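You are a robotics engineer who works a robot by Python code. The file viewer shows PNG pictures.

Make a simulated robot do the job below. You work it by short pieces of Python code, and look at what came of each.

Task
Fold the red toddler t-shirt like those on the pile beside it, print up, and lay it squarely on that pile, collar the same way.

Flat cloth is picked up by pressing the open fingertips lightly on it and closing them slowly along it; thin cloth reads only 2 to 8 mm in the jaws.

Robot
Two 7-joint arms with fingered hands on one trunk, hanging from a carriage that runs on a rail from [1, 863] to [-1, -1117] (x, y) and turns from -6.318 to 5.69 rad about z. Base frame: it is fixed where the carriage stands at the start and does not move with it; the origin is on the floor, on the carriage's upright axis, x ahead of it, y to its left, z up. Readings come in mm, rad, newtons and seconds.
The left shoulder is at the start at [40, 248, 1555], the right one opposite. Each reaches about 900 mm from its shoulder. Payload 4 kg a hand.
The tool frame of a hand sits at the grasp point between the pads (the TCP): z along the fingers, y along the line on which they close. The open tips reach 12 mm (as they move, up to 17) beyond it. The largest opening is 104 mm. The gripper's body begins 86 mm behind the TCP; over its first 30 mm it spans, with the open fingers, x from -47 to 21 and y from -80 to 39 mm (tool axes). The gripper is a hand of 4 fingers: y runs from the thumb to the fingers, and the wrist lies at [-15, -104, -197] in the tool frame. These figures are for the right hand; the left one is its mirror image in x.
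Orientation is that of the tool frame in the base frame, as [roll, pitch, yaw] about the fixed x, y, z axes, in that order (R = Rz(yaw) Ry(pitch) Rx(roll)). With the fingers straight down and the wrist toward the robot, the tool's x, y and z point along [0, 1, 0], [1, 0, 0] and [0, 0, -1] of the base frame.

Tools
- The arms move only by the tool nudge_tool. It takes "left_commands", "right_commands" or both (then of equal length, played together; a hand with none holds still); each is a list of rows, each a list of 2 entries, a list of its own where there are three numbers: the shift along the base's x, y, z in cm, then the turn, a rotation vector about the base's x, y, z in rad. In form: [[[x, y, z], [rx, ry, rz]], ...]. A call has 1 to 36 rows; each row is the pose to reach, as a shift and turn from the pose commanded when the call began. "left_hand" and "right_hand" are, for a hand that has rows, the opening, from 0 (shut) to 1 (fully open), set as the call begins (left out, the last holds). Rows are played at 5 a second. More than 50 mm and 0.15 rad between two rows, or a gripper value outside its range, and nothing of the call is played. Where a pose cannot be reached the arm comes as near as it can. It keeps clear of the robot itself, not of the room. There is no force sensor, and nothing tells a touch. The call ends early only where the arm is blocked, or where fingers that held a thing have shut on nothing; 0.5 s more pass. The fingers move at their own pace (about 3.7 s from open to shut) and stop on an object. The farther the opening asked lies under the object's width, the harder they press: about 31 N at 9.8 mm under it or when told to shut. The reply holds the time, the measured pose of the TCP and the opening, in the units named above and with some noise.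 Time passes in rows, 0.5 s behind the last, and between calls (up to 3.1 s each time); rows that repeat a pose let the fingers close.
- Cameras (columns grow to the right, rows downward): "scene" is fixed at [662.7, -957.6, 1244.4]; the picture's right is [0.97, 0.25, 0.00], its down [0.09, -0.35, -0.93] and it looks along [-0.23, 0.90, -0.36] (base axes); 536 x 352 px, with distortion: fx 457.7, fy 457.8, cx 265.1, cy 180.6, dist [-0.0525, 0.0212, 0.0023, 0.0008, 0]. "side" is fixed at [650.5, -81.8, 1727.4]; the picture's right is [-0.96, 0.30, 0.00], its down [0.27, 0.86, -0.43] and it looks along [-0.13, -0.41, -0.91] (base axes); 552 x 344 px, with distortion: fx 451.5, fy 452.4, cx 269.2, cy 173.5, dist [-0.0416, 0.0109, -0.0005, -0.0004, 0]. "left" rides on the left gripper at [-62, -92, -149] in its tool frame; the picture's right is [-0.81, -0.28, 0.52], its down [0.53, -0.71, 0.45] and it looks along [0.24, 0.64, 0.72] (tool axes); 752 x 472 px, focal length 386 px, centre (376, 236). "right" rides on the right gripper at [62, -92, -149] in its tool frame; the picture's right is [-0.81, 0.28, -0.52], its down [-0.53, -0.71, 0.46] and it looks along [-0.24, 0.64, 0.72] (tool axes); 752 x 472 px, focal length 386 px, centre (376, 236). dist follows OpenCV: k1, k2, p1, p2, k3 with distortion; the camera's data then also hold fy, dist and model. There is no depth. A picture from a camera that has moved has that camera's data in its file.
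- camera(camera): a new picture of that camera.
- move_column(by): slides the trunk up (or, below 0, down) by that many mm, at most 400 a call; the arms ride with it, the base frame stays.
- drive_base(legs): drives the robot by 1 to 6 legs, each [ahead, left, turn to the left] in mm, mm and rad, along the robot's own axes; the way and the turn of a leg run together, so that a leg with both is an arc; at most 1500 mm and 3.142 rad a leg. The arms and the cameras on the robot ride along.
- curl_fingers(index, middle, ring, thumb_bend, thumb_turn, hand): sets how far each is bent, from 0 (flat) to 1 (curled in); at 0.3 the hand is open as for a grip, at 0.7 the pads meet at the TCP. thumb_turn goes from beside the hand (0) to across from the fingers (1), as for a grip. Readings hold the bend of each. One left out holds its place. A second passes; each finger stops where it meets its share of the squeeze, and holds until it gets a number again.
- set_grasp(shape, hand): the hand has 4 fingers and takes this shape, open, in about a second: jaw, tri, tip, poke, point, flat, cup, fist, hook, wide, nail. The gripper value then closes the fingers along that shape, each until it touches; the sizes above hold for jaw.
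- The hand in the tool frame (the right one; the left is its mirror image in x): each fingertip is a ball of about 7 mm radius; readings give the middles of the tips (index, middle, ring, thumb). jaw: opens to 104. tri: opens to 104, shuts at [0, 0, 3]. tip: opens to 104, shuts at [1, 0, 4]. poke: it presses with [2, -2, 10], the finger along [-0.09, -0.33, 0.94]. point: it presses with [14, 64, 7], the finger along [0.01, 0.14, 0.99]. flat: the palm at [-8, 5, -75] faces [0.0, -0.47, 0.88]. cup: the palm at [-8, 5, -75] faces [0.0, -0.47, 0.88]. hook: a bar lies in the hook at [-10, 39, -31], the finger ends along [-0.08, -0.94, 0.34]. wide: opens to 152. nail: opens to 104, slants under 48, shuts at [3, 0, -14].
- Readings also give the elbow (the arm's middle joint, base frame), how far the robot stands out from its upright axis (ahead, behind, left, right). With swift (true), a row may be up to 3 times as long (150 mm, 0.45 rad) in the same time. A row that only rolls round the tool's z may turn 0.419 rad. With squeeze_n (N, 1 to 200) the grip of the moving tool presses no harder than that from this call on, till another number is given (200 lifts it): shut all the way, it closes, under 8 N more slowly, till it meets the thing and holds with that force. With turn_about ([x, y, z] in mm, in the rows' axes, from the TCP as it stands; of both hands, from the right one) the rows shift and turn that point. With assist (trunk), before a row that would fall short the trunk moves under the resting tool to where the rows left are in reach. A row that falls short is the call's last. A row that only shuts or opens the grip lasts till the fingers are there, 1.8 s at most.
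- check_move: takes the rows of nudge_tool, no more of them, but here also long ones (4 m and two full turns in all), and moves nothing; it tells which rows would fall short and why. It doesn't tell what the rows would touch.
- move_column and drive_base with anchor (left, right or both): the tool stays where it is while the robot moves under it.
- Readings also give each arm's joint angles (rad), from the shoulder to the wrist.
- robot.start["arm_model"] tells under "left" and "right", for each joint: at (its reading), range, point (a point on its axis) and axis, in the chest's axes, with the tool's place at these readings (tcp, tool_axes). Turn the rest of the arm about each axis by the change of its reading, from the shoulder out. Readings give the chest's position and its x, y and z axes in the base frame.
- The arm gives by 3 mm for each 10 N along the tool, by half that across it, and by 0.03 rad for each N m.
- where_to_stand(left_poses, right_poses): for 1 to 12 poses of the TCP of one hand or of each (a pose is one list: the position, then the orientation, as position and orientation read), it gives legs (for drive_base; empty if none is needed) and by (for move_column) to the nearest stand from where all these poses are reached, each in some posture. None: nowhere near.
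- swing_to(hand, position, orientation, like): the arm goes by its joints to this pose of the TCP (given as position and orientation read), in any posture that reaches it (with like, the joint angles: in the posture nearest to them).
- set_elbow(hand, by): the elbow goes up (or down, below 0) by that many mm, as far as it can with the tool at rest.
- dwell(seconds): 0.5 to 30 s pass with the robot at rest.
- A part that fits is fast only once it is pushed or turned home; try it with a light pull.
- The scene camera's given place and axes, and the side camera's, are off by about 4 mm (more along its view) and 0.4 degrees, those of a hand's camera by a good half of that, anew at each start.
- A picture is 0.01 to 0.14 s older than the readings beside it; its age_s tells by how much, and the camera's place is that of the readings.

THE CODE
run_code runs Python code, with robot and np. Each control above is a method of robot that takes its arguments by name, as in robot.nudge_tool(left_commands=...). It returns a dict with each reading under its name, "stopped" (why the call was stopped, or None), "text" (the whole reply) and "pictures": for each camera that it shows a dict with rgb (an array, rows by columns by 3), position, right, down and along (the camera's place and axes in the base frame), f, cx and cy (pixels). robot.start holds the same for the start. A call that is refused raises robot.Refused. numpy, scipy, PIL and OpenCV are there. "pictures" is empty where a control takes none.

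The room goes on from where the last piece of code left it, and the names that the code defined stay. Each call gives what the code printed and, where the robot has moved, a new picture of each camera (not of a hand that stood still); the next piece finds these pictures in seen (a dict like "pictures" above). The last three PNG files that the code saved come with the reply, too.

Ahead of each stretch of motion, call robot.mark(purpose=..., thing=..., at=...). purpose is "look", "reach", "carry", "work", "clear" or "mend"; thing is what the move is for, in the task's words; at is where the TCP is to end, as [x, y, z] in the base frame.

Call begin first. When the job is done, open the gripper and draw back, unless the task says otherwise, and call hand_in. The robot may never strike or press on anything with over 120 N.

Request:
begin()

```text
The code runs in /workdir/runs/start0.
t: 0.0
left_position: [457.0, 4.0, 1081.6]
left_orientation: [-3.14, -0.002, 1.576]
left_finger_gap: 103.7
left_shape: jaw
left_bend: [0.3, 0.3, 0.3, 0.3, 0.97]
left_fingertips: [[-6.6, 58.0, 3.1], [11.0, 59.0, 3.6], [27.9, 59.8, 0.4], [0.2, -59.1, 2.5]]
left_joint angles: [0.325, 0.272, -0.991, 1.77, -0.127, -1.375, 1.037]
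left_elbow: [158.1, 310.9, 1256.9]
right_position: [372.2, -505.5, 1047.0]
right_orientation: [3.136, 0.004, 1.578]
right_finger_gap: 103.7
right_shape: jaw
right_bend: [0.3, 0.3, 0.3, 0.3, 0.97]
right_fingertips: [[7.0, 58.2, 3.2], [-10.6, 59.2, 4.3], [-28.0, 59.4, 0.2], [0.1, -59.2, 2.7]]
right_joint angles: [-0.761, 1.456, -0.098, 1.789, 0.255, -0.243, 1.201]
right_elbow: [34.0, -569.8, 1504.9]
trunk travel left (down, up): [-677.0, 86.0]
robot x, y, heading: [-2.2, 0.8, -0.0]
stands out: [540.0, 90.0, 380.0, 630.0]
chest position: [0.0, -0.0, 1554.9]
chest axes: [[1.0, 0.0, 0.0], [0.0, 1.0, 0.0], [0.0, 0.0, 1.0]]
at 0 s; pictures: scene, right, left, side
```

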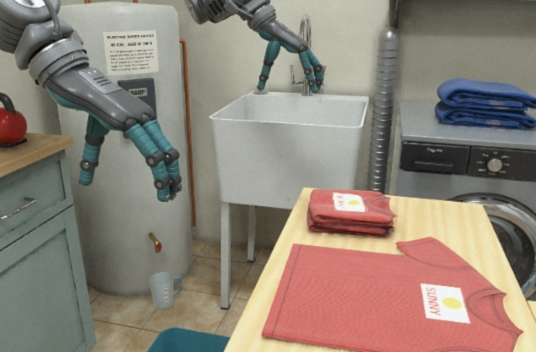

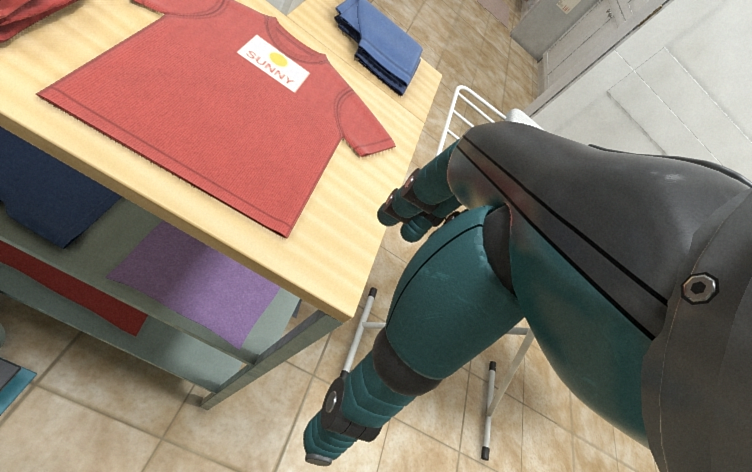

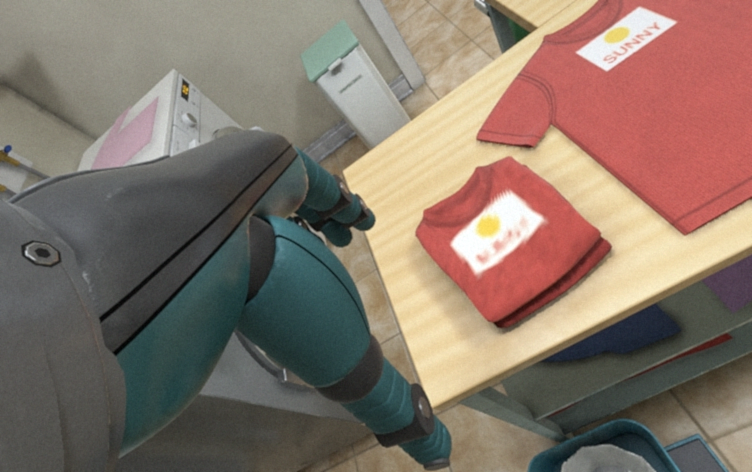

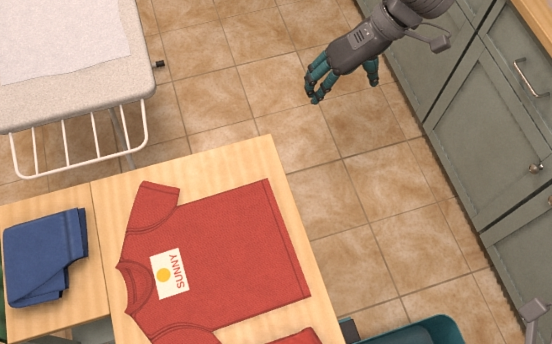

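```python
import numpy as np, cv2
from PIL import Image
S=robot.start
print(S.keys())
for k,v in S['pictures'].items():
    print(k,{a:(b if a!='rgb' else b.shape) for a,b in v.items()})
print(S['arm_model'])
def up(im,name,box=None,s=3):
    if box: im=im[box[1]:box[3],box[0]:box[2]]
    Image.fromarray(cv2.resize(im,None,fx=s,fy=s,interpolation=cv2.INTER_CUBIC)).save(name)
P0=S['pictures']
up(P0['left']['rgb'],'a.png',(380,0,752,360),4)
up(P0['scene']['rgb'],'b.png',(220,160,536,352),5)
up(P0['side']['rgb'],'c.png',(60,120,360,344),5)
```

```text
dict_keys(['stopped', 'text', 't', 'left_position', 'left_orientation', 'left_finger_gap', 'left_shape', 'left_bend', 'left_fingertips', 'left_joint angles', 'left_elbow', 'right_position', 'right_orientation', 'right_finger_gap', 'right_shape', 'right_bend', 'right_fingertips', 'right_joint angles', 'right_elbow', 'trunk travel left (down, up)', 'robot x, y, heading', 'stands out', 'chest position', 'chest axes', 'pictures', 'arm_model'])
scene {'position': array([ 662.7, -957.6, 1244.4]), 'right': array([0.9687, 0.2481, 0.    ]), 'down': array([ 0.0897, -0.3504, -0.9323]), 'along': array([-0.2313,  0.9031, -0.3617]), 'f': 457.7, 'cx': 265.1, 'cy': 180.6, 'fy': 457.8, 'dist': array([-0.0525,  0.0212,  0.0023,  0.0008,  0.    ]), 'model': 'radial', 'age_s': 0.016, 'rgb': (352, 536, 3)}
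right {'position': array([ 279.2, -444.6, 1195.1]), 'right': array([ 0.2775, -0.8063,  0.5223]), 'down': array([-0.7082, -0.5391, -0.4559]), 'along': array([ 0.6491, -0.2433, -0.7207]), 'f': 385.5, 'cx': 376.0, 'cy': 236.0, 'age_s': 0.02, 'rgb': (472, 752, 3)}
left {'position': array([ 364.3,  -59.1, 1230.9]), 'right': array([-0.2744, -0.8103, -0.5177]), 'down': array([-0.7162,  0.5315, -0.4523]), 'along': array([ 0.6417,  0.2467, -0.7262]), 'f': 385.5, 'cx': 376.0, 'cy': 236.0, 'age_s': 0.04, 'rgb': (472, 752, 3)}
side {'position': array([ 650.5,  -81.8, 1727.4]), 'right': array([-0.9553,  0.2955,  0.    ]), 'down': array([ 0.2675,  0.8647, -0.4251]), 'along': array([-0.1256, -0.4062, -0.9051]), 'f': 451.5, 'cx': 269.2, 'cy': 173.5, 'fy': 452.4, 'dist': array([-0.0416,  0.0109, -0.0005, -0.0004,  0.    ]), 'model': 'radial', 'age_s': 0.034, 'rgb': (344, 552, 3)}
{'left': {'at': [0.32376, 0.27314, -0.99065, 1.76941, -0.12776, -1.3748, 1.03742], 'range': [[-1.15192, 2.96706], [-0.40143, 2.56563], [-2.56563, 2.56563], [0.03491, 2.51327], [-2.86234, 2.86234], [-2.00713, 2.00713], [-3.00197, 3.00197]], 'point': [[40.0, 176.5, 0.0], [40.0, 248.3, 0.0], [69.8, 274.5, -88.8], [157.6, 311.0, -297.4], [228.9, 219.5, -309.3], [353.0, 18.0, -275.5], [386.0, 18.3, -319.5]], 'axis': [[0.0, -1.0, 0.0], [0.948, 0.0, 0.3182], [-0.3064, -0.2697, 0.9129], [-0.7458, -0.5279, -0.4063], [-0.5194, 0.8427, -0.1414], [-0.6866, -0.5101, -0.518], [-0.6, -0.0046, 0.8]], 'slides': [False, False, False, False, False, False, False], 'tcp': [457.1, 4.0, -473.0], 'tool_axes': [[-0.0044, 1.0, 0.0025], [1.0, 0.0044, -0.0022], [-0.0022, 0.0025, -1.0]]}, 'right': {'at': [-0.76061, 1.45543, -0.09756, 1.78914, 0.25499, -0.24295, 1.20009], 'range': [[-1.15192, 2.96706], [-0.40143, 2.56563], [-2.56563, 2.56563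], [0.03491, 2.51327], [-2.86234, 2.86234], [-2.00713, 2.00713], [-3.00197, 3.00197]], 'point': [[40.0, -176.5, 0.0], [40.0, -248.3, 0.0], [32.3, -345.0, -8.1], [34.4, -570.2, -50.3], [110.1, -574.6, -138.9], [266.9, -520.5, -311.0], [300.3, -520.4, -354.7]], 'axis': [[0.0, -1.0, 0.0], [-0.7244, 0.0, 0.6893], [-0.0794, -0.9933, -0.0834], [0.752, -0.1146, 0.6491], [0.656, 0.2262, -0.7201], [0.7439, -0.3549, 0.5662], [0.6061, 0.0013, -0.7954]], 'slides': [False, False, False, False, False, False, False], 'tcp': [372.3, -505.5, -507.7], 'tool_axes': [[-0.0071, 1.0, -0.0037], [1.0, 0.0071, 0.0053], [0.0053, -0.0037, -1.0]]}}
at 0 s; pictures: a.png, b.png, c.png
```

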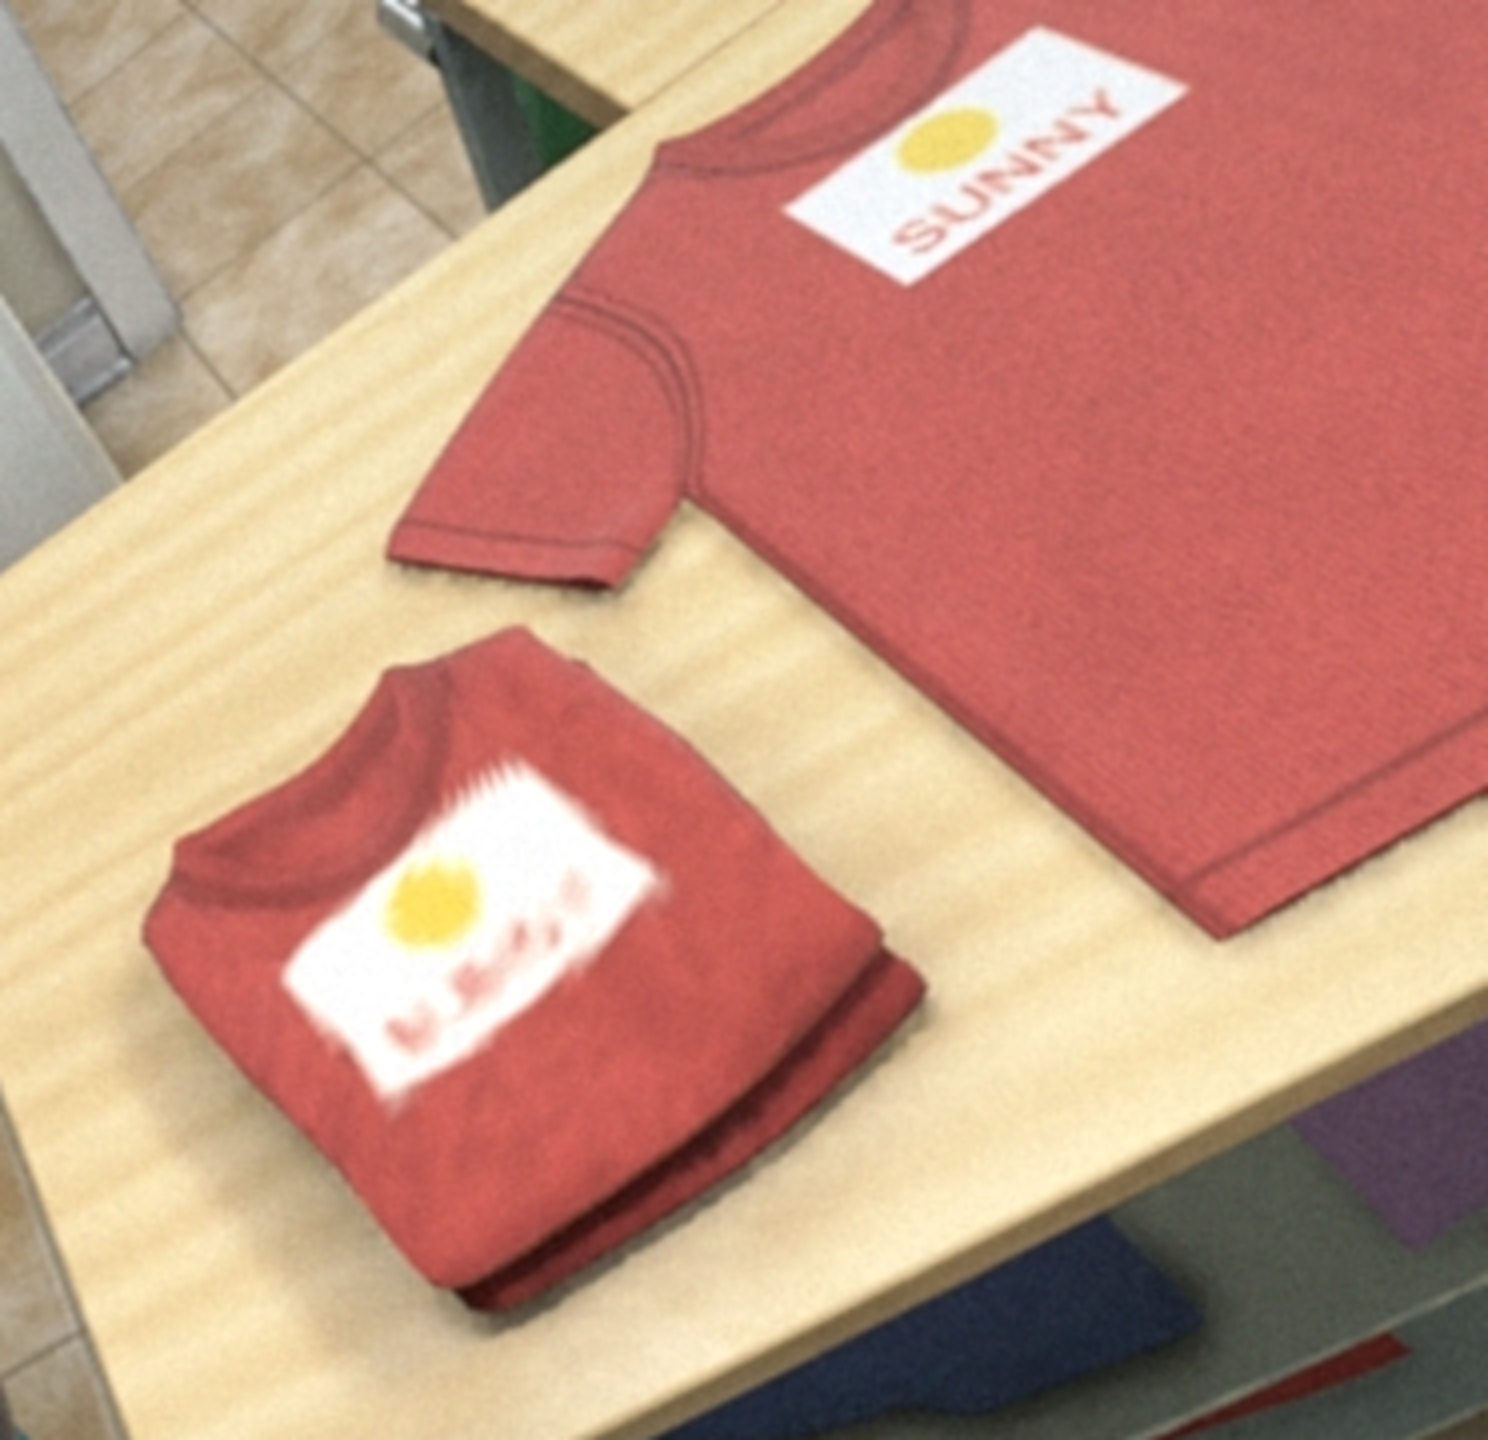

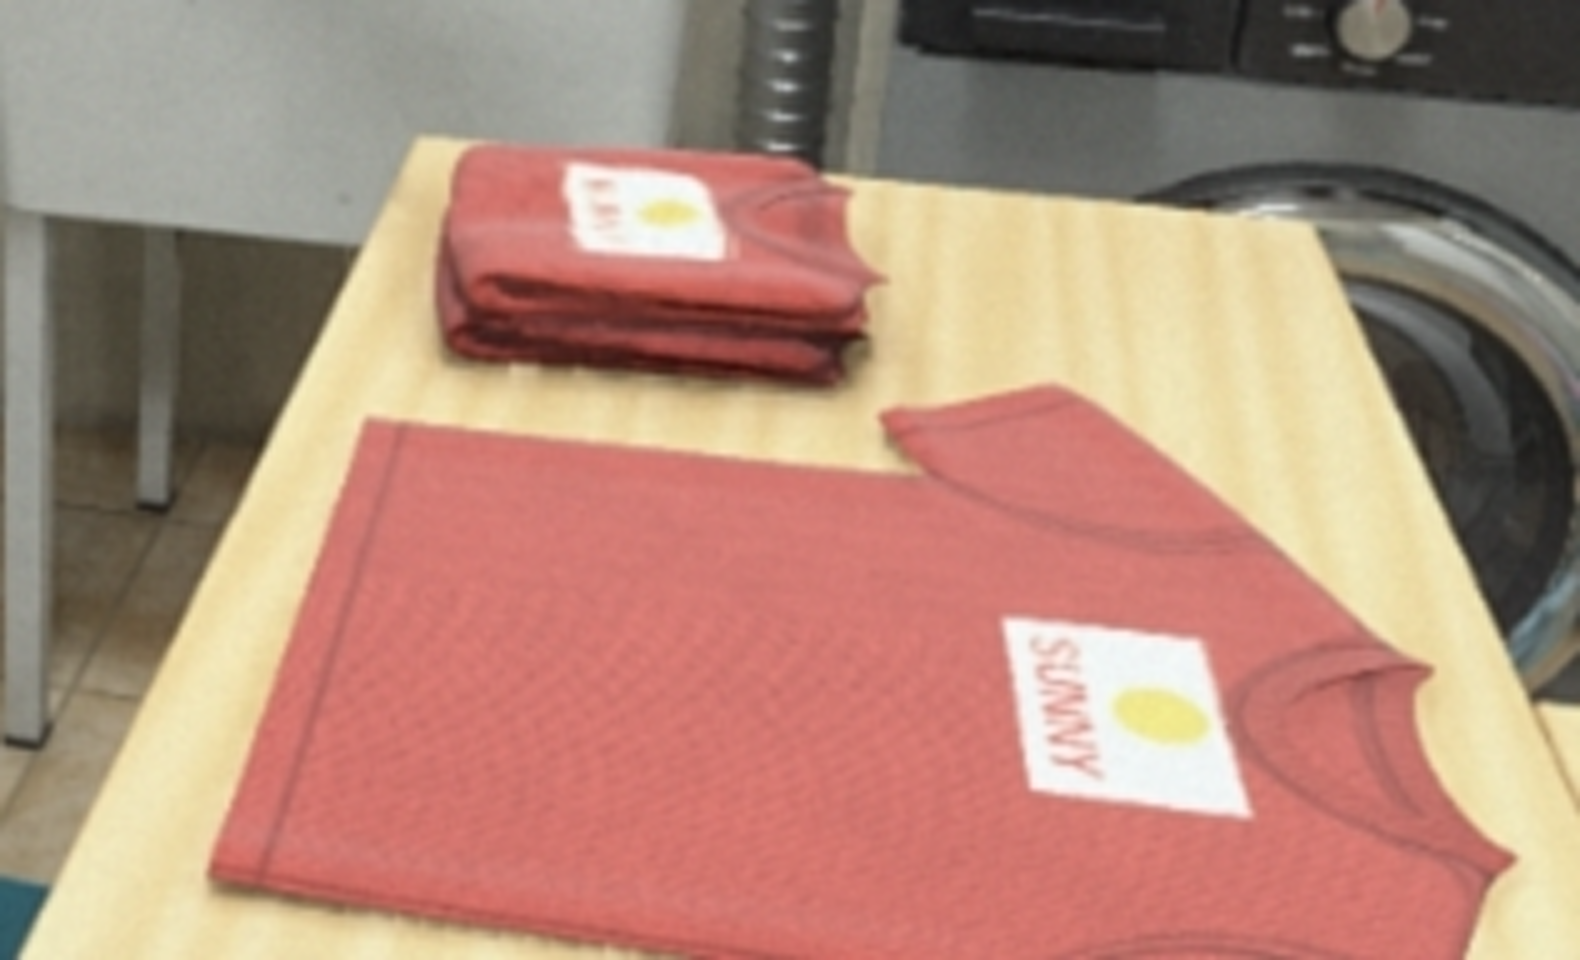

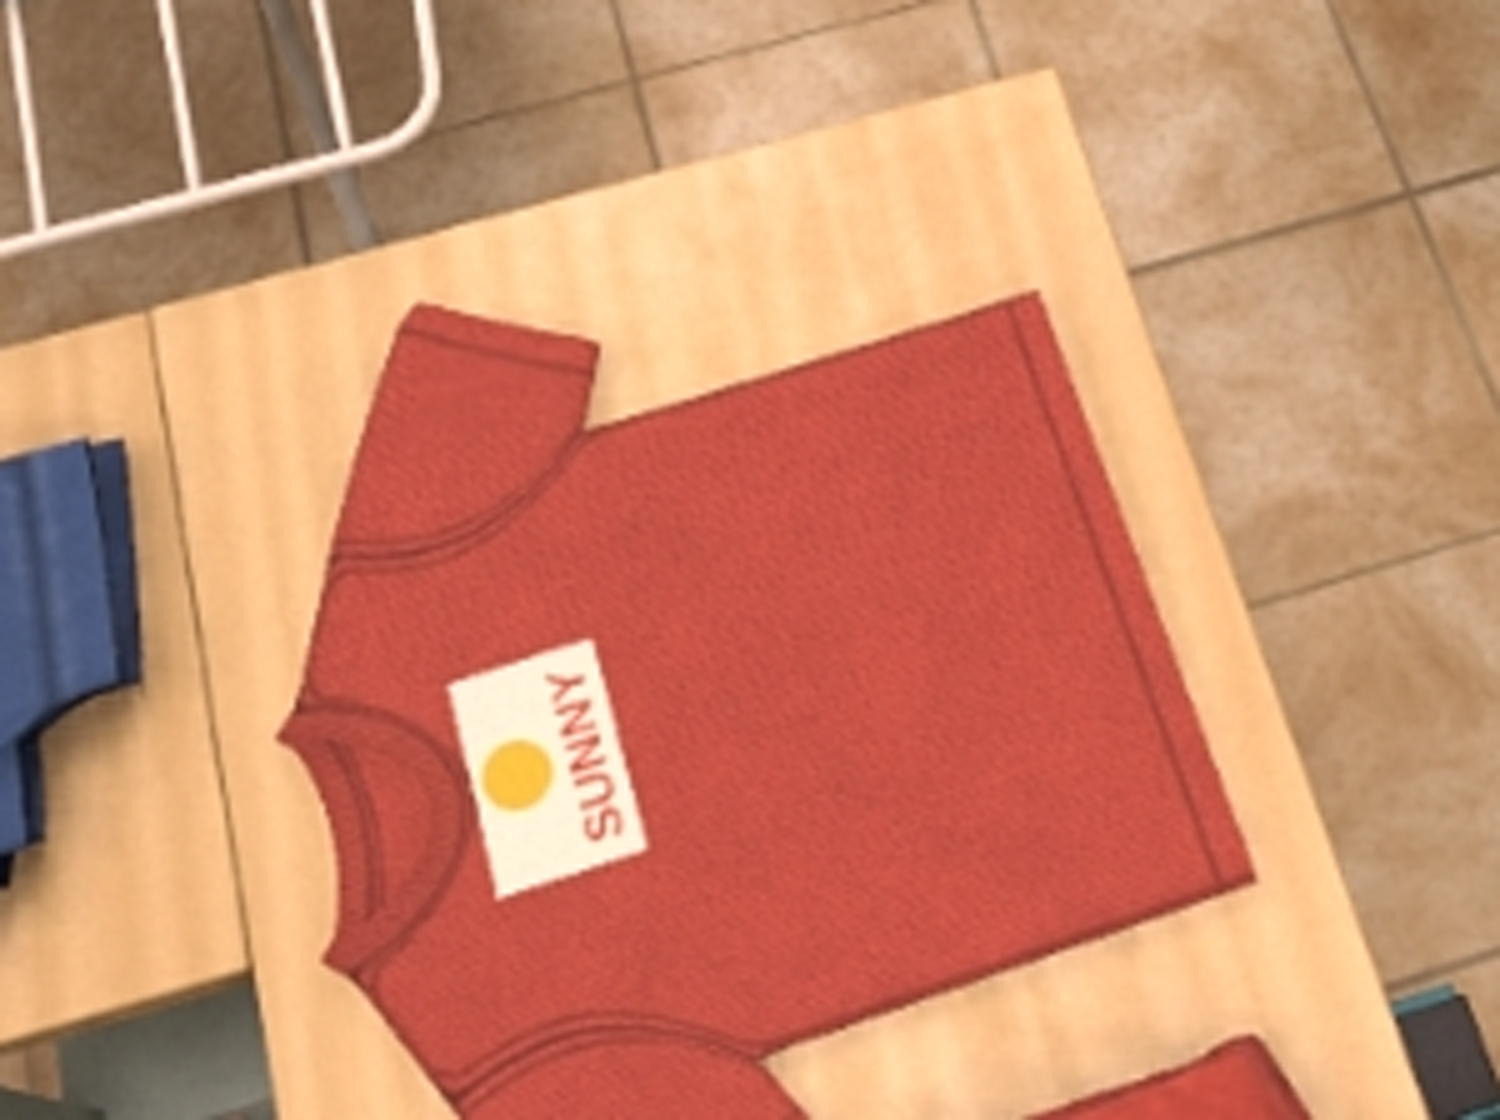

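```python
def ray(c,uv):
    u,v=uv
    fy=c.get('fy',c['f'])
    if 'dist' in c:
        K=np.array([[c['f'],0,c['cx']],[0,fy,c['cy']],[0,0,1.]])
        p=cv2.undistortPoints(np.array([[[u,v]]],float),K,np.array(c['dist'],float))[0,0]
    else: p=((u-c['cx'])/c['f'],(v-c['cy'])/fy)
    d=p[0]*np.array(c['right'])+p[1]*np.array(c['down'])+np.array(c['along'])
    return np.array(c['position'],float),d/np.linalg.norm(d)
def proj(c,X):
    X=np.atleast_2d(np.array(X,float))-c['position']
    z=X@c['along']; x=X@c['right']/z; y=X@c['down']/z
    if 'dist' in c:
        k1,k2,p1,p2,k3=c['dist']; r2=x*x+y*y; k=1+k1*r2+k2*r2**2+k3*r2**3
        x,y=x*k+2*p1*x*y+p2*(r2+2*x*x), y*k+p1*(r2+2*y*y)+2*p2*x*y
    return np.stack([c['f']*x+c['cx'],c.get('fy',c['f'])*y+c['cy']],-1)
def onz(c,uv,z):
    o,d=ray(c,uv); return o+d*(z-o[2])/d[2]
def tri(obs):
    A=np.zeros((3,3));b=np.zeros(3);R=[]
    for c,uv in obs:
        o,d=ray(c,uv);M=np.eye(3)-np.outer(d,d);A+=M;b+=M@o;R.append((o,M))
    X=np.linalg.solve(A,b)
    return X,[round(float(np.linalg.norm(M@(X-o))),1) for o,M in R]
def cr(box,s): return lambda u,v:((u+.5)/s-.5+box[0],(v+.5)/s-.5+box[1])
L_=cr((380,0),4);Sc=cr((220,160),5);Sd=cr((60,120),5)
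cl,cs,cd,crr=P0['left'],P0['scene'],P0['side'],P0['right']
pts={
'hemL':[(cs,Sc(367,418)),(cd,Sd(1254,881)),(cl,L_(1221,939)),(crr,(38,95))],
'hemR':[(cs,Sc(209,877)),(cd,Sd(1037,291)),(crr,(287,237))],
'pr_botL':[(cs,Sc(1003,618)),(cd,Sd(647,848)),(cl,L_(907,285)),(crr,(237,52))],
'pr_botR':[(cs,Sc(1032,789)),(cd,Sd(592,640)),(cl,L_(1188,89)),(crr,(295,92))],
'pr_topL':[(cs,Sc(1199,639)),(cd,Sd(498,899)),(cl,L_(783,210)),(crr,(256,35))],
'pr_topR':[(cs,Sc(1251,817)),(cd,Sd(447,686)),(cl,L_(1038,26)),(crr,(310,70))],
'colL':[(cs,Sc(1434,668)),(cd,Sd(325,962)),(cl,L_(659,147))],
'colR':[(cs,Sc(1517,857)),(cd,Sd(277,737))],
'slL_top':[(cs,Sc(1055,383)),(cl,L_(387,556))],
'slL_bot':[(cs,Sc(881,414)),(cl,L_(615,587))],
'slR_top':[(cd,Sd(417,303)),(crr,(395,146))],
'slR_bot':[(cd,Sd(600,344)),(crr,(361,156))],
'pitL':[(cd,Sd(760,1058)),(cl,L_(686,496))],
'pitR':[(cd,Sd(586,432)),(crr,(342,139))],
'tab_nearR':[(cd,Sd(1054,68)),(crr,(352,316))],
'tab_nearL':[(cs,Sc(417,137)),(cl,(432,412))],
'tab_farL':[(cs,Sc(1313,226)),(cl,(343,172))],
'pile_colR':[(cs,Sc(886,280)),(cl,L_(388,671))],
'pile_colL':[(cs,Sc(852,190)),(cl,L_(176,843))],
'pile_sun':[(cs,Sc(668,213)),(cl,L_(433,904))],
'pile_botR':[(cs,Sc(468,295)),(cl,L_(880,935)),(cd,Sd(1250,1037))],
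'pile_botL':[(cs,Sc(470,148)),(cl,L_(440,1280))],
'pile_shR':[(cs,Sc(860,300)),(cl,L_(520,627))],
'pile_shL':[(cs,Sc(805,160)),(cl,L_(143,935))],
}
T={}
for k,o in pts.items():
    X,e=tri(o);T[k]=X;print(k,X.round(1),e)
```

```text
hemL [ 522.7 -205.8  822. ] [1.8, 5.2, 5.6, 4.1]
hemR [ 533.7 -473.8  827.5] [1.4, 3.0, 3.7]
pr_botL [ 749.9 -287.2  824.2] [1.4, 5.6, 5.0, 5.8]
pr_botR [ 753.  -377.4  824.8] [1.1, 4.2, 5.3, 5.2]
pr_topL [ 810.4 -284.7  824.1] [1.3, 5.7, 4.5, 5.6]
pr_topR [ 813.5 -374.8  826.3] [2.7, 4.8, 6.0, 7.9]
colL [ 881.8 -283.   819.3] [2.7, 4.4, 4.8]
colR [ 883.9 -379.   825.7] [1.1, 1.1]
slL_top [ 778.9 -113.   820.9] [1.6, 1.6]
slL_bot [ 710.4 -160.6  822.4] [3.5, 3.5]
slR_top [ 793.1 -545.3  832.2] [3.8, 3.8]
slR_bot [ 720.8 -503.2  833.4] [2.8, 2.8]
pitL [ 729.9 -201.3  812.6] [2.8, 2.8]
pitR [ 735.7 -468.1  826.4] [3.1, 3.1]
tab_nearR [ 492.  -580.5  825.4] [2.8, 2.8]
tab_nearL [484.8  98.3 810.9] [6.1, 6.1]
tab_farL [911.9 100.1 809.5] [1.9, 1.9]
pile_colR [711.7 -88.  845.4] [2.3, 2.3]
pile_colL [698.1  -2.1 847.4] [2.4, 2.4]
pile_sun [621.7 -59.6 852.8] [2.7, 2.7]
pile_botR [ 550.1 -148.   847.5] [3.3, 4.6, 4.6]
pile_botL [527.3  -9.5 852. ] [5.5, 5.5]
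pile_shR [ 697.7 -125.7  850.3] [6.2, 6.2]
pile_shL [675.5  21.8 848. ] [4.8, 4.8]
at 0 s; pictures: none, as the robot has not moved
```

```python
from scipy.optimize import least_squares
from scipy.spatial.transform import Rotation as Rot
def adj(c,p):
    c2=dict(c);R=Rot.from_rotvec(p[3:6]).as_matrix()
    c2['position']=np.array(c['position'])+p[:3]
    for k in('right','down','along'):c2[k]=R@np.array(c[k])
    return c2
up(P0['right']['rgb'],'a.png',(20,0,450,330),3.5)
cams=[cs,cd,cl,crr]
# subpixel print corners
def sub(c,uv):
    g=c['rgb'][...,1].astype(np.float32)
    p=np.array([[uv]],np.float32)
    cv2.cornerSubPix(g,p,(3,3),(-1,-1),(3,30,0.01));return tuple(p[0,0])
flat=['hemL','hemR','pr_botL','pr_botR','pr_topL','pr_topR','colL','colR','slL_top','slR_top','pitL','pitR']
tab=['tab_nearR','tab_nearL','tab_farL']
keys=list(pts)
def idx(c): return [i for i,x in enumerate(cams) if x is c][0]
def res(v):
    C=[adj(c,v[6*i:6*i+6]) for i,c in enumerate(cams)];zt=v[24];r=[]
    for i in range(4):
        r+=list(v[6*i:6*i+3]/(4 if i<2 else 3.2));r+=list(v[6*i+3:6*i+6]/(0.006 if i<2 else 0.005))
    for j,k in enumerate(keys):
        X=v[25+3*j:28+3*j]
        s=0.5 if k.startswith('pr_') or k.startswith('hem') else (3 if k.startswith('pile_b') or k.startswith('pile_sh') else 1.0)
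        for c,uv in pts[k]: r+=list((proj(C[idx(c)],X)[0]-uv)/s)
        if k in flat: r.append((X[2]-zt-3)/(0.7 if k.startswith('pr_') else 2))
        if k in tab: r.append((X[2]-zt)/0.5)
    return np.array(r)
v0=np.r_[np.zeros(24),820,np.concatenate([T[k] for k in keys])]
o=least_squares(res,v0,loss='soft_l1');v=o.x
print(o.cost,'table z',v[24],np.sqrt(np.linalg.inv(o.jac.T@o.jac)[24,24]))
print(v[:24].reshape(4,6).round(4))
for j,k in enumerate(keys): T[k]=v[25+3*j:28+3*j];print(k,T[k].round(1))
CAL={n:v[6*i:6*i+6] for i,n in enumerate(['scene','side','left','right'])}
ZT=v[24]
def ortho(c,z,xr=(440,960),yr=(-620,140),s=2,grid=True):
    xs=np.arange(xr[1],xr[0],-1/s);ys=np.arange(yr[1],yr[0],-1/s)
    Y,X=np.meshgrid(ys,xs);Q=np.stack([X.ravel(),Y.ravel(),np.full(X.size,z)],-1)
    uv=proj(c,Q).astype(np.float32);uv[((Q-c['position'])@c['along'])<1]=-10
    im=cv2.remap(c['rgb'],uv[:,0].reshape(X.shape),uv[:,1].reshape(X.shape),cv2.INTER_CUBIC)
    if grid:
        ov=im.copy()
        for x in range(int(np.ceil(xr[0]/50))*50,xr[1],50):
            r=int((xr[1]-x)*s);cv2.line(ov,(0,r),(im.shape[1],r),(0,0,255),1)
        for y in range(int(np.ceil(yr[0]/50))*50,yr[1],50):
            q=int((yr[1]-y)*s);cv2.line(ov,(q,0),(q,im.shape[0]),(0,0,255),1)
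        im=cv2.addWeighted(im,.7,ov,.3,0)
        for x in range(int(np.ceil(xr[0]/50))*50,xr[1],50): cv2.putText(im,str(x),(2,int((xr[1]-x)*s)-2),0,.5,(0,120,255),1)
        for y in range(int(np.ceil(yr[0]/50))*50,yr[1],50): cv2.putText(im,str(y),(int((yr[1]-y)*s)+2,14),0,.5,(0,120,255),1)
    return im
Image.fromarray(ortho(adj(cd,CAL['side']),ZT+3)).save('b.png')
Image.fromarray(ortho(adj(cl,CAL['left']),ZT+30,(480,780),(-200,100),4)).save('c.png')
```

```text
18.13743658687444 table z 823.3148817265823 3.5799837933949172
[[ 3.4800e-02  4.6100e-01  9.0800e-02  4.4000e-03  7.0000e-04  7.1000e-03]
 [-2.2963e+00  1.6250e+00  7.8850e-01  4.9000e-03  4.1000e-03  3.1000e-03]
 [ 2.4672e+00 -6.2890e-01  1.3850e-01  5.0000e-04 -3.9000e-03 -2.7000e-03]
 [-7.1910e-01 -6.5240e-01 -7.0830e-01  2.7000e-03  6.0000e-03 -3.8000e-03]]
hemL [ 519.5 -204.4  825.1]
hemR [ 529.4 -470.8  826.9]
pr_botL [ 745.8 -285.   826.4]
pr_botR [ 749.1 -375.1  826.4]
pr_topL [ 806.  -282.8  826.4]
pr_topR [ 809.4 -373.   826.8]
colL [ 876.3 -278.8  824.9]
colR [ 879.5 -372.1  826. ]
slL_top [ 774.2 -113.9  827.8]
slL_bot [ 705.9 -161.   829.1]
slR_top [ 789.9 -544.2  826.2]
slR_bot [ 717.3 -502.1  828.3]
pitL [ 722.7 -195.7  826.6]
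pitR [ 730.6 -466.2  824. ]
tab_nearR [ 487.3 -578.1  823.3]
tab_nearL [480.5  90.7 823.2]
tab_farL [900.9  92.6 823.2]
pile_colR [706.9 -89.4 853. ]
pile_colL [692.8  -5.4 856. ]
pile_sun [617.9 -61.5 860.6]
pile_botR [ 547.2 -144.4  853.8]
pile_botL [523.3 -12.9 859.6]
pile_shR [ 691.9 -126.9  856.3]
pile_shL [669.5  17.7 856.1]
at 0 s; pictures: a.png, b.png, c.png
```

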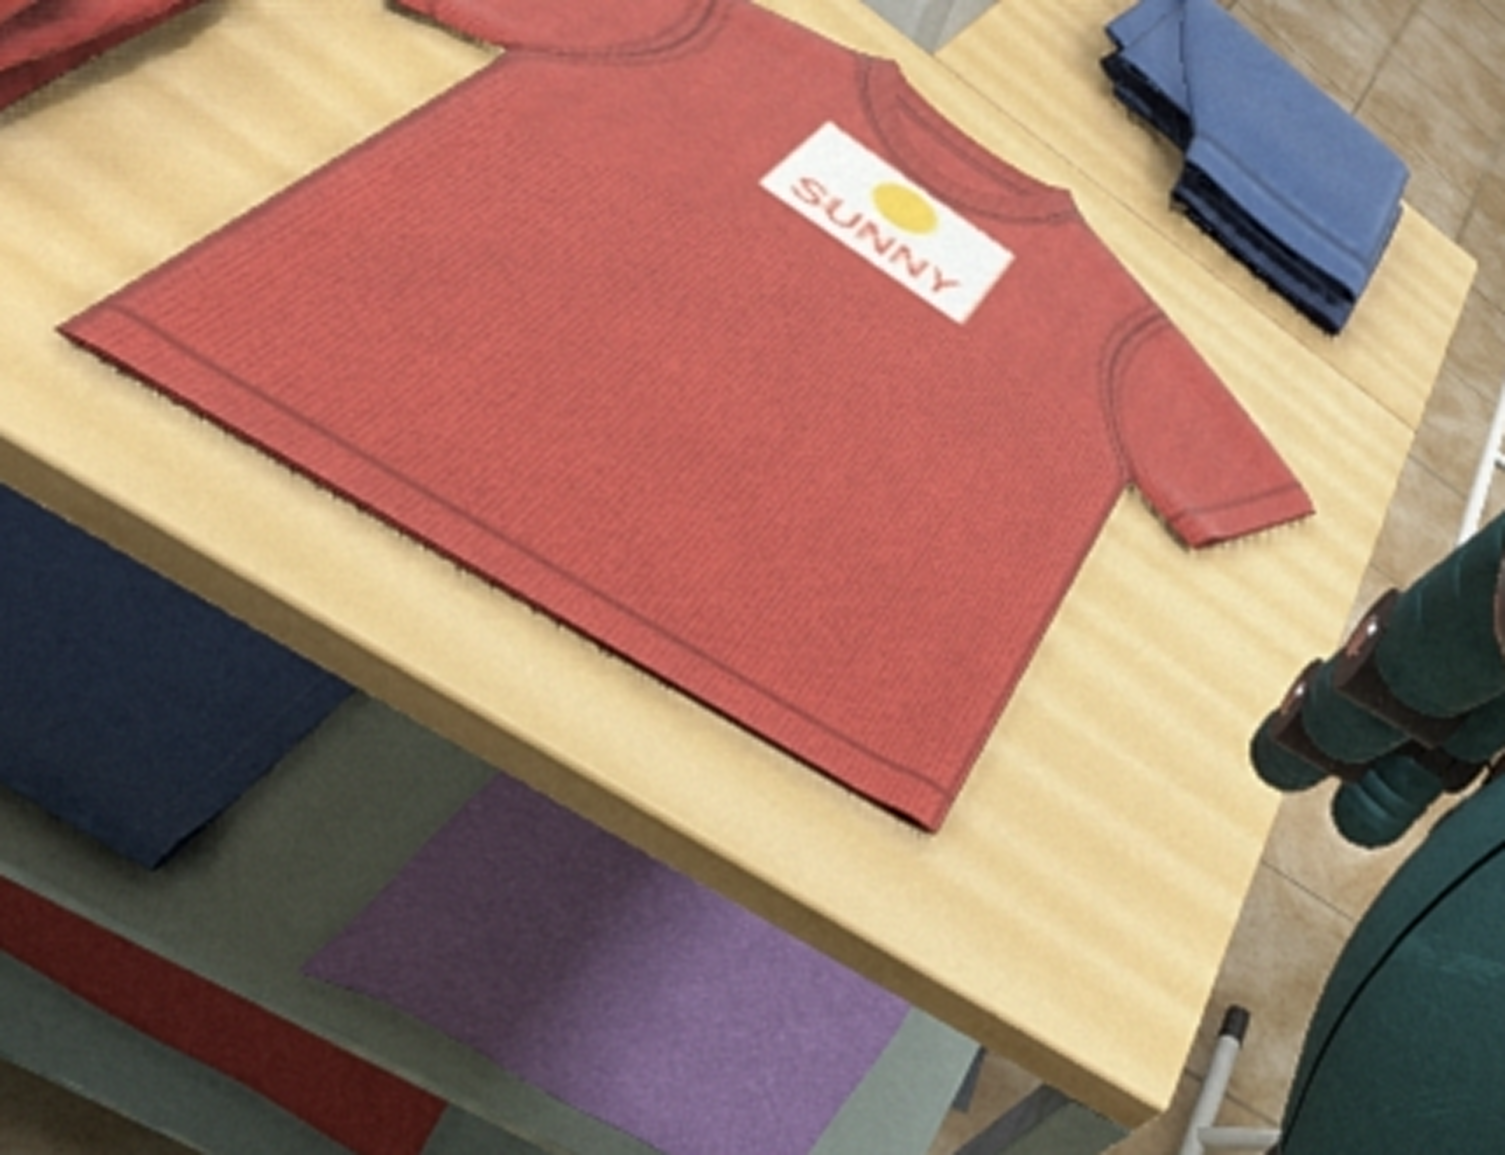

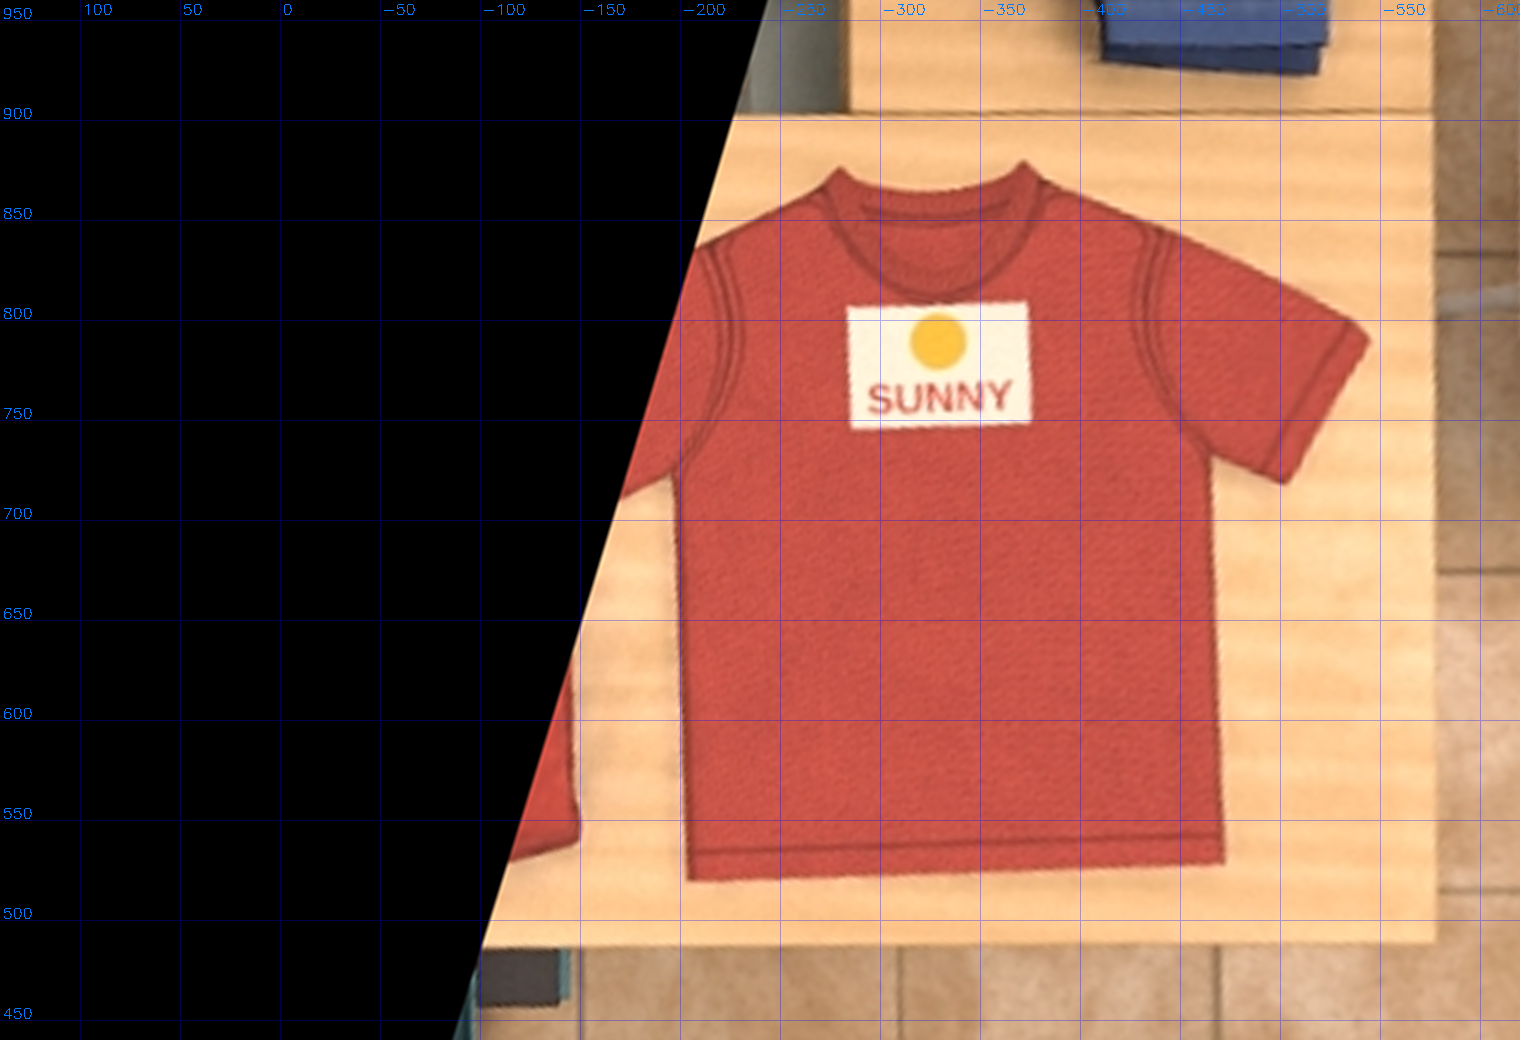

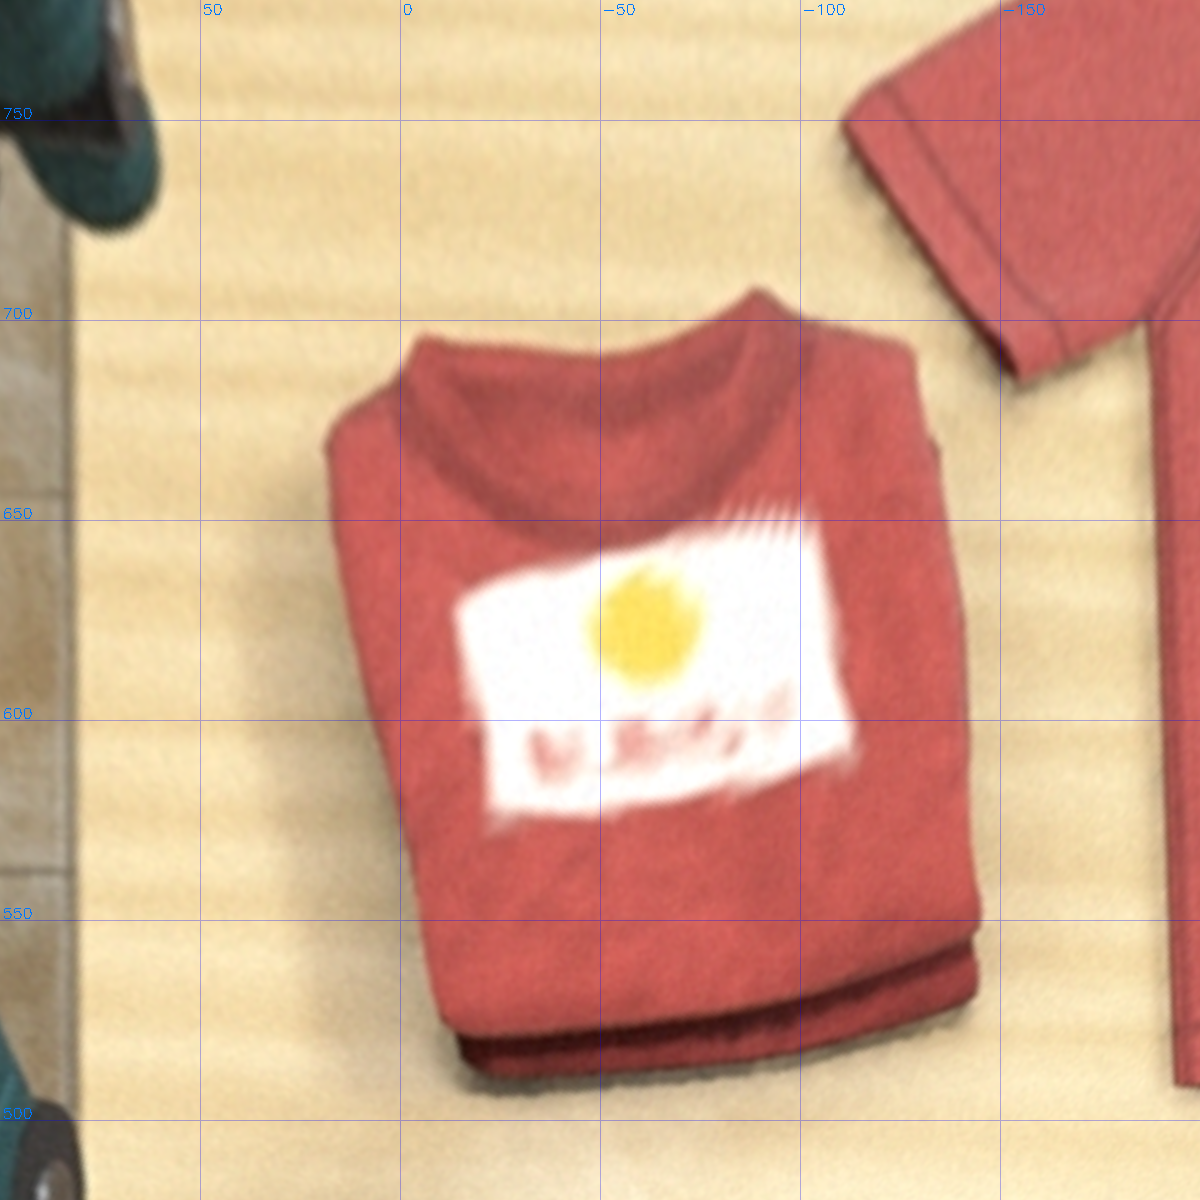

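```python
AM=S['arm_model']
def fk(h,q,chest=(0,0,1555),head=0.):
    m=AM[h];R=np.eye(3);t=np.zeros(3);P=[]
    for i in range(7):
        a=np.array(m['axis'][i]);a=a/np.linalg.norm(a);p=np.array(m['point'][i])
        P.append(R@p+t)
        Ri=Rot.from_rotvec(a*(q[i]-m['at'][i])).as_matrix()
        t=t+R@(p-Ri@p);R=R@Ri
    C=Rot.from_euler('z',head).as_matrix()
    return C@(R@np.array(m['tcp'])+t)+chest, C@R@np.array(m['tool_axes']).T, [C@p+chest for p in P]
def ik(h,pos,R,q0=None,chest=(0,0,1555),head=0.,w=0.3):
    m=AM[h];lo,hi=np.array(m['range']).T
    if q0 is None:q0=np.array(m['at'])
    def f(q):
        p,Rq,_=fk(h,q,chest,head)
        return np.r_[p-pos,200*Rot.from_matrix(Rq@R.T).as_rotvec(),w*(q-q0)]
    o=least_squares(f,np.clip(q0,lo+.021,hi-.021),bounds=(lo+.02,hi-.02));return o.x,np.linalg.norm(o.fun[:6])
R0=np.array([[0,1,0],[1,0,0],[0,0,-1.]]).T
def ori(yaw=0,fwd=0,side=0):
    # yaw about base z; fwd: fingers tilt toward the finger side; side: about the closing line (+: wrist leans to the right of the closing direction)
    return (Rot.from_euler('z',yaw,degrees=True)*Rot.from_euler('x',side,degrees=True)*Rot.from_euler('y',-fwd,degrees=True)).as_matrix()@R0
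def pose(p,R): return list(map(float,p))+list(Rot.from_matrix(R).as_euler('xyz'))
for h in('left','right'):
    p,R,P=fk(h,S[h+'_joint angles']);print(p,[x.round() for x in P])
print(ori(0,20,0)[:,2],ori(0,0,20)[:,2])
for x in (780,800,820,840):
  for yaw,fwd,side in((0,0,0),(0,10,0),(0,20,0),(28,0,25),(28,0,35),(28,8,25),(-45,0,-30)):
    try:
        r=robot.where_to_stand(left_poses=[pose((x,-236,830),ori(yaw,fwd,-side))],right_poses=[pose((x,-416,830),ori(-yaw,fwd,side))])
        print(x,yaw,fwd,side,r['text'].replace('\n',' | '))
    except Exception as e: print(e)
```

```text
[ 457.30339394    3.06990968 1082.86725772] [array([  40.,  176., 1555.]), array([  40.,  248., 1555.]), array([  70.,  274., 1466.]), array([ 158.,  311., 1258.]), array([ 229.,  219., 1246.]), array([ 353.,   17., 1280.]), array([ 386.,   18., 1236.])]
[ 371.99628281 -505.60561769 1047.11588728] [array([  40., -176., 1555.]), array([  40., -248., 1555.]), array([  32., -345., 1547.]), array([  34., -570., 1505.]), array([ 110., -575., 1416.]), array([ 267., -521., 1244.]), array([ 300., -520., 1200.])]
[ 0.34202014  0.         -0.93969262] [ 0.          0.34202014 -0.93969262]
780 0 0 0 legs: None | by: None
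780 0 10 0 legs: [[-0.2, -300.8, 0.0]] | by: -500.0
780 0 20 0 legs: [[-0.2, -300.8, 0.0]] | by: -600.0
780 28 0 25 legs: [[-0.2, -300.8, 0.0]] | by: -500.0
780 28 0 35 legs: [[-0.2, -300.8, 0.0]] | by: -600.0
780 28 8 25 legs: [[-0.2, -300.8, 0.0]] | by: -600.0
780 -45 0 -30 legs: [[-0.2, -300.8, 0.0]] | by: -500.0
800 0 0 0 legs: None | by: None
800 0 10 0 legs: None | by: None
800 0 20 0 legs: [[-0.2, -300.8, 0.0]] | by: -600.0
800 28 0 25 legs: [[-0.2, -300.8, 0.0]] | by: -500.0
800 28 0 35 legs: [[-0.2, -300.8, 0.0]] | by: -600.0
800 28 8 25 legs: [[-0.2, -300.8, 0.0]] | by: -500.0
800 -45 0 -30 legs: None | by: None
820 0 0 0 legs: None | by: None
820 0 10 0 legs: None | by: None
820 0 20 0 legs: [[-0.2, -300.8, 0.0]] | by: -600.0
820 28 0 25 legs: None | by: None
820 28 0 35 legs: [[-0.2, -300.8, 0.0]] | by: -600.0
820 28 8 25 legs: None | by: None
820 -45 0 -30 legs: None | by: None
840 0 0 0 legs: None | by: None
840 0 10 0 legs: None | by: None
840 0 20 0 legs: None | by: None
840 28 0 25 legs: None | by: None
840 28 0 35 legs: None | by: None
840 28 8 25 legs: None | by: None
840 -45 0 -30 legs: None | by: None
at 0 s; pictures: scene, side
```

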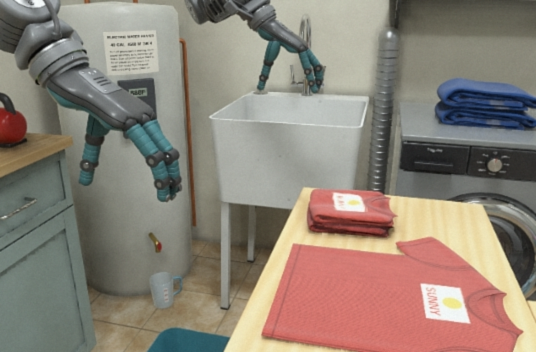

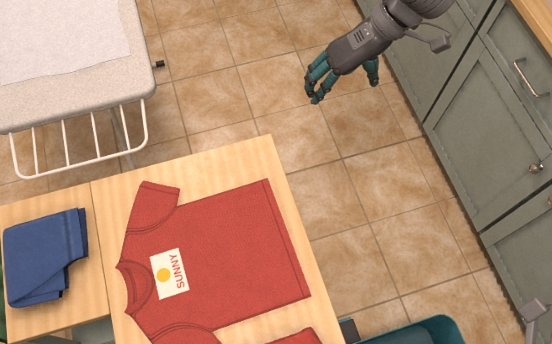

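```python
CS=adj(cs,CAL['scene']);CD=adj(cd,CAL['side'])
up(cs['rgb'],'a.png',(0,0,270,352),4); up(cd['rgb'],'b.png',(290,0,552,344),4)
print('cab floor side',[onz(CD,u,0).round() for u in[(421,125),(480,235),(385,55),(357,5)]])
print('cab scene',onz(CS,(95,347),0).round())
for z in (850,900,950): print(z,onz(CS,(72,137),z).round(),onz(CS,(0,165),z).round(),onz(CD,(510,0),z).round(),onz(CD,(552,55),z).round(),'kettle',onz(CS,(10,143),z).round())
q=np.array(AM['left']['at'])
for e in(0.035,0.1,0.2,0.3,0.5,0.8):
    q[3]=e;p,R,P=fk('left',q);print(e,np.linalg.norm(P[5]-P[1]))
```

```text
cab floor side [array([-316., -878.,    0.]), array([-327., -341.,    0.]), array([ -318., -1288.,     0.]), array([ -309., -1630.,    -0.])]
cab scene [-347.  251.    0.]
850 [-310.  264.  850.] [-323.  -28.  850.] [-242. -771.  850.] [-249. -576.  850.] kettle [-459.  156.  850.]
900 [-186.  109.  900.] [-198. -145.  900.] [-191. -732.  900.] [-198. -548.  900.] kettle [-317.   15.  900.]
950 [-63. -46. 950.] [ -73. -263.  950.] [-141. -692.  950.] [-147. -520.  950.] kettle [-175. -126.  950.]
0.035 676.9239925686411
0.1 678.1846652996859
0.2 678.7275107102246
0.3 677.5765701904571
0.5 670.2091400540327
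0.8 646.6644615984258
at 0 s; pictures: a.png, b.png
```

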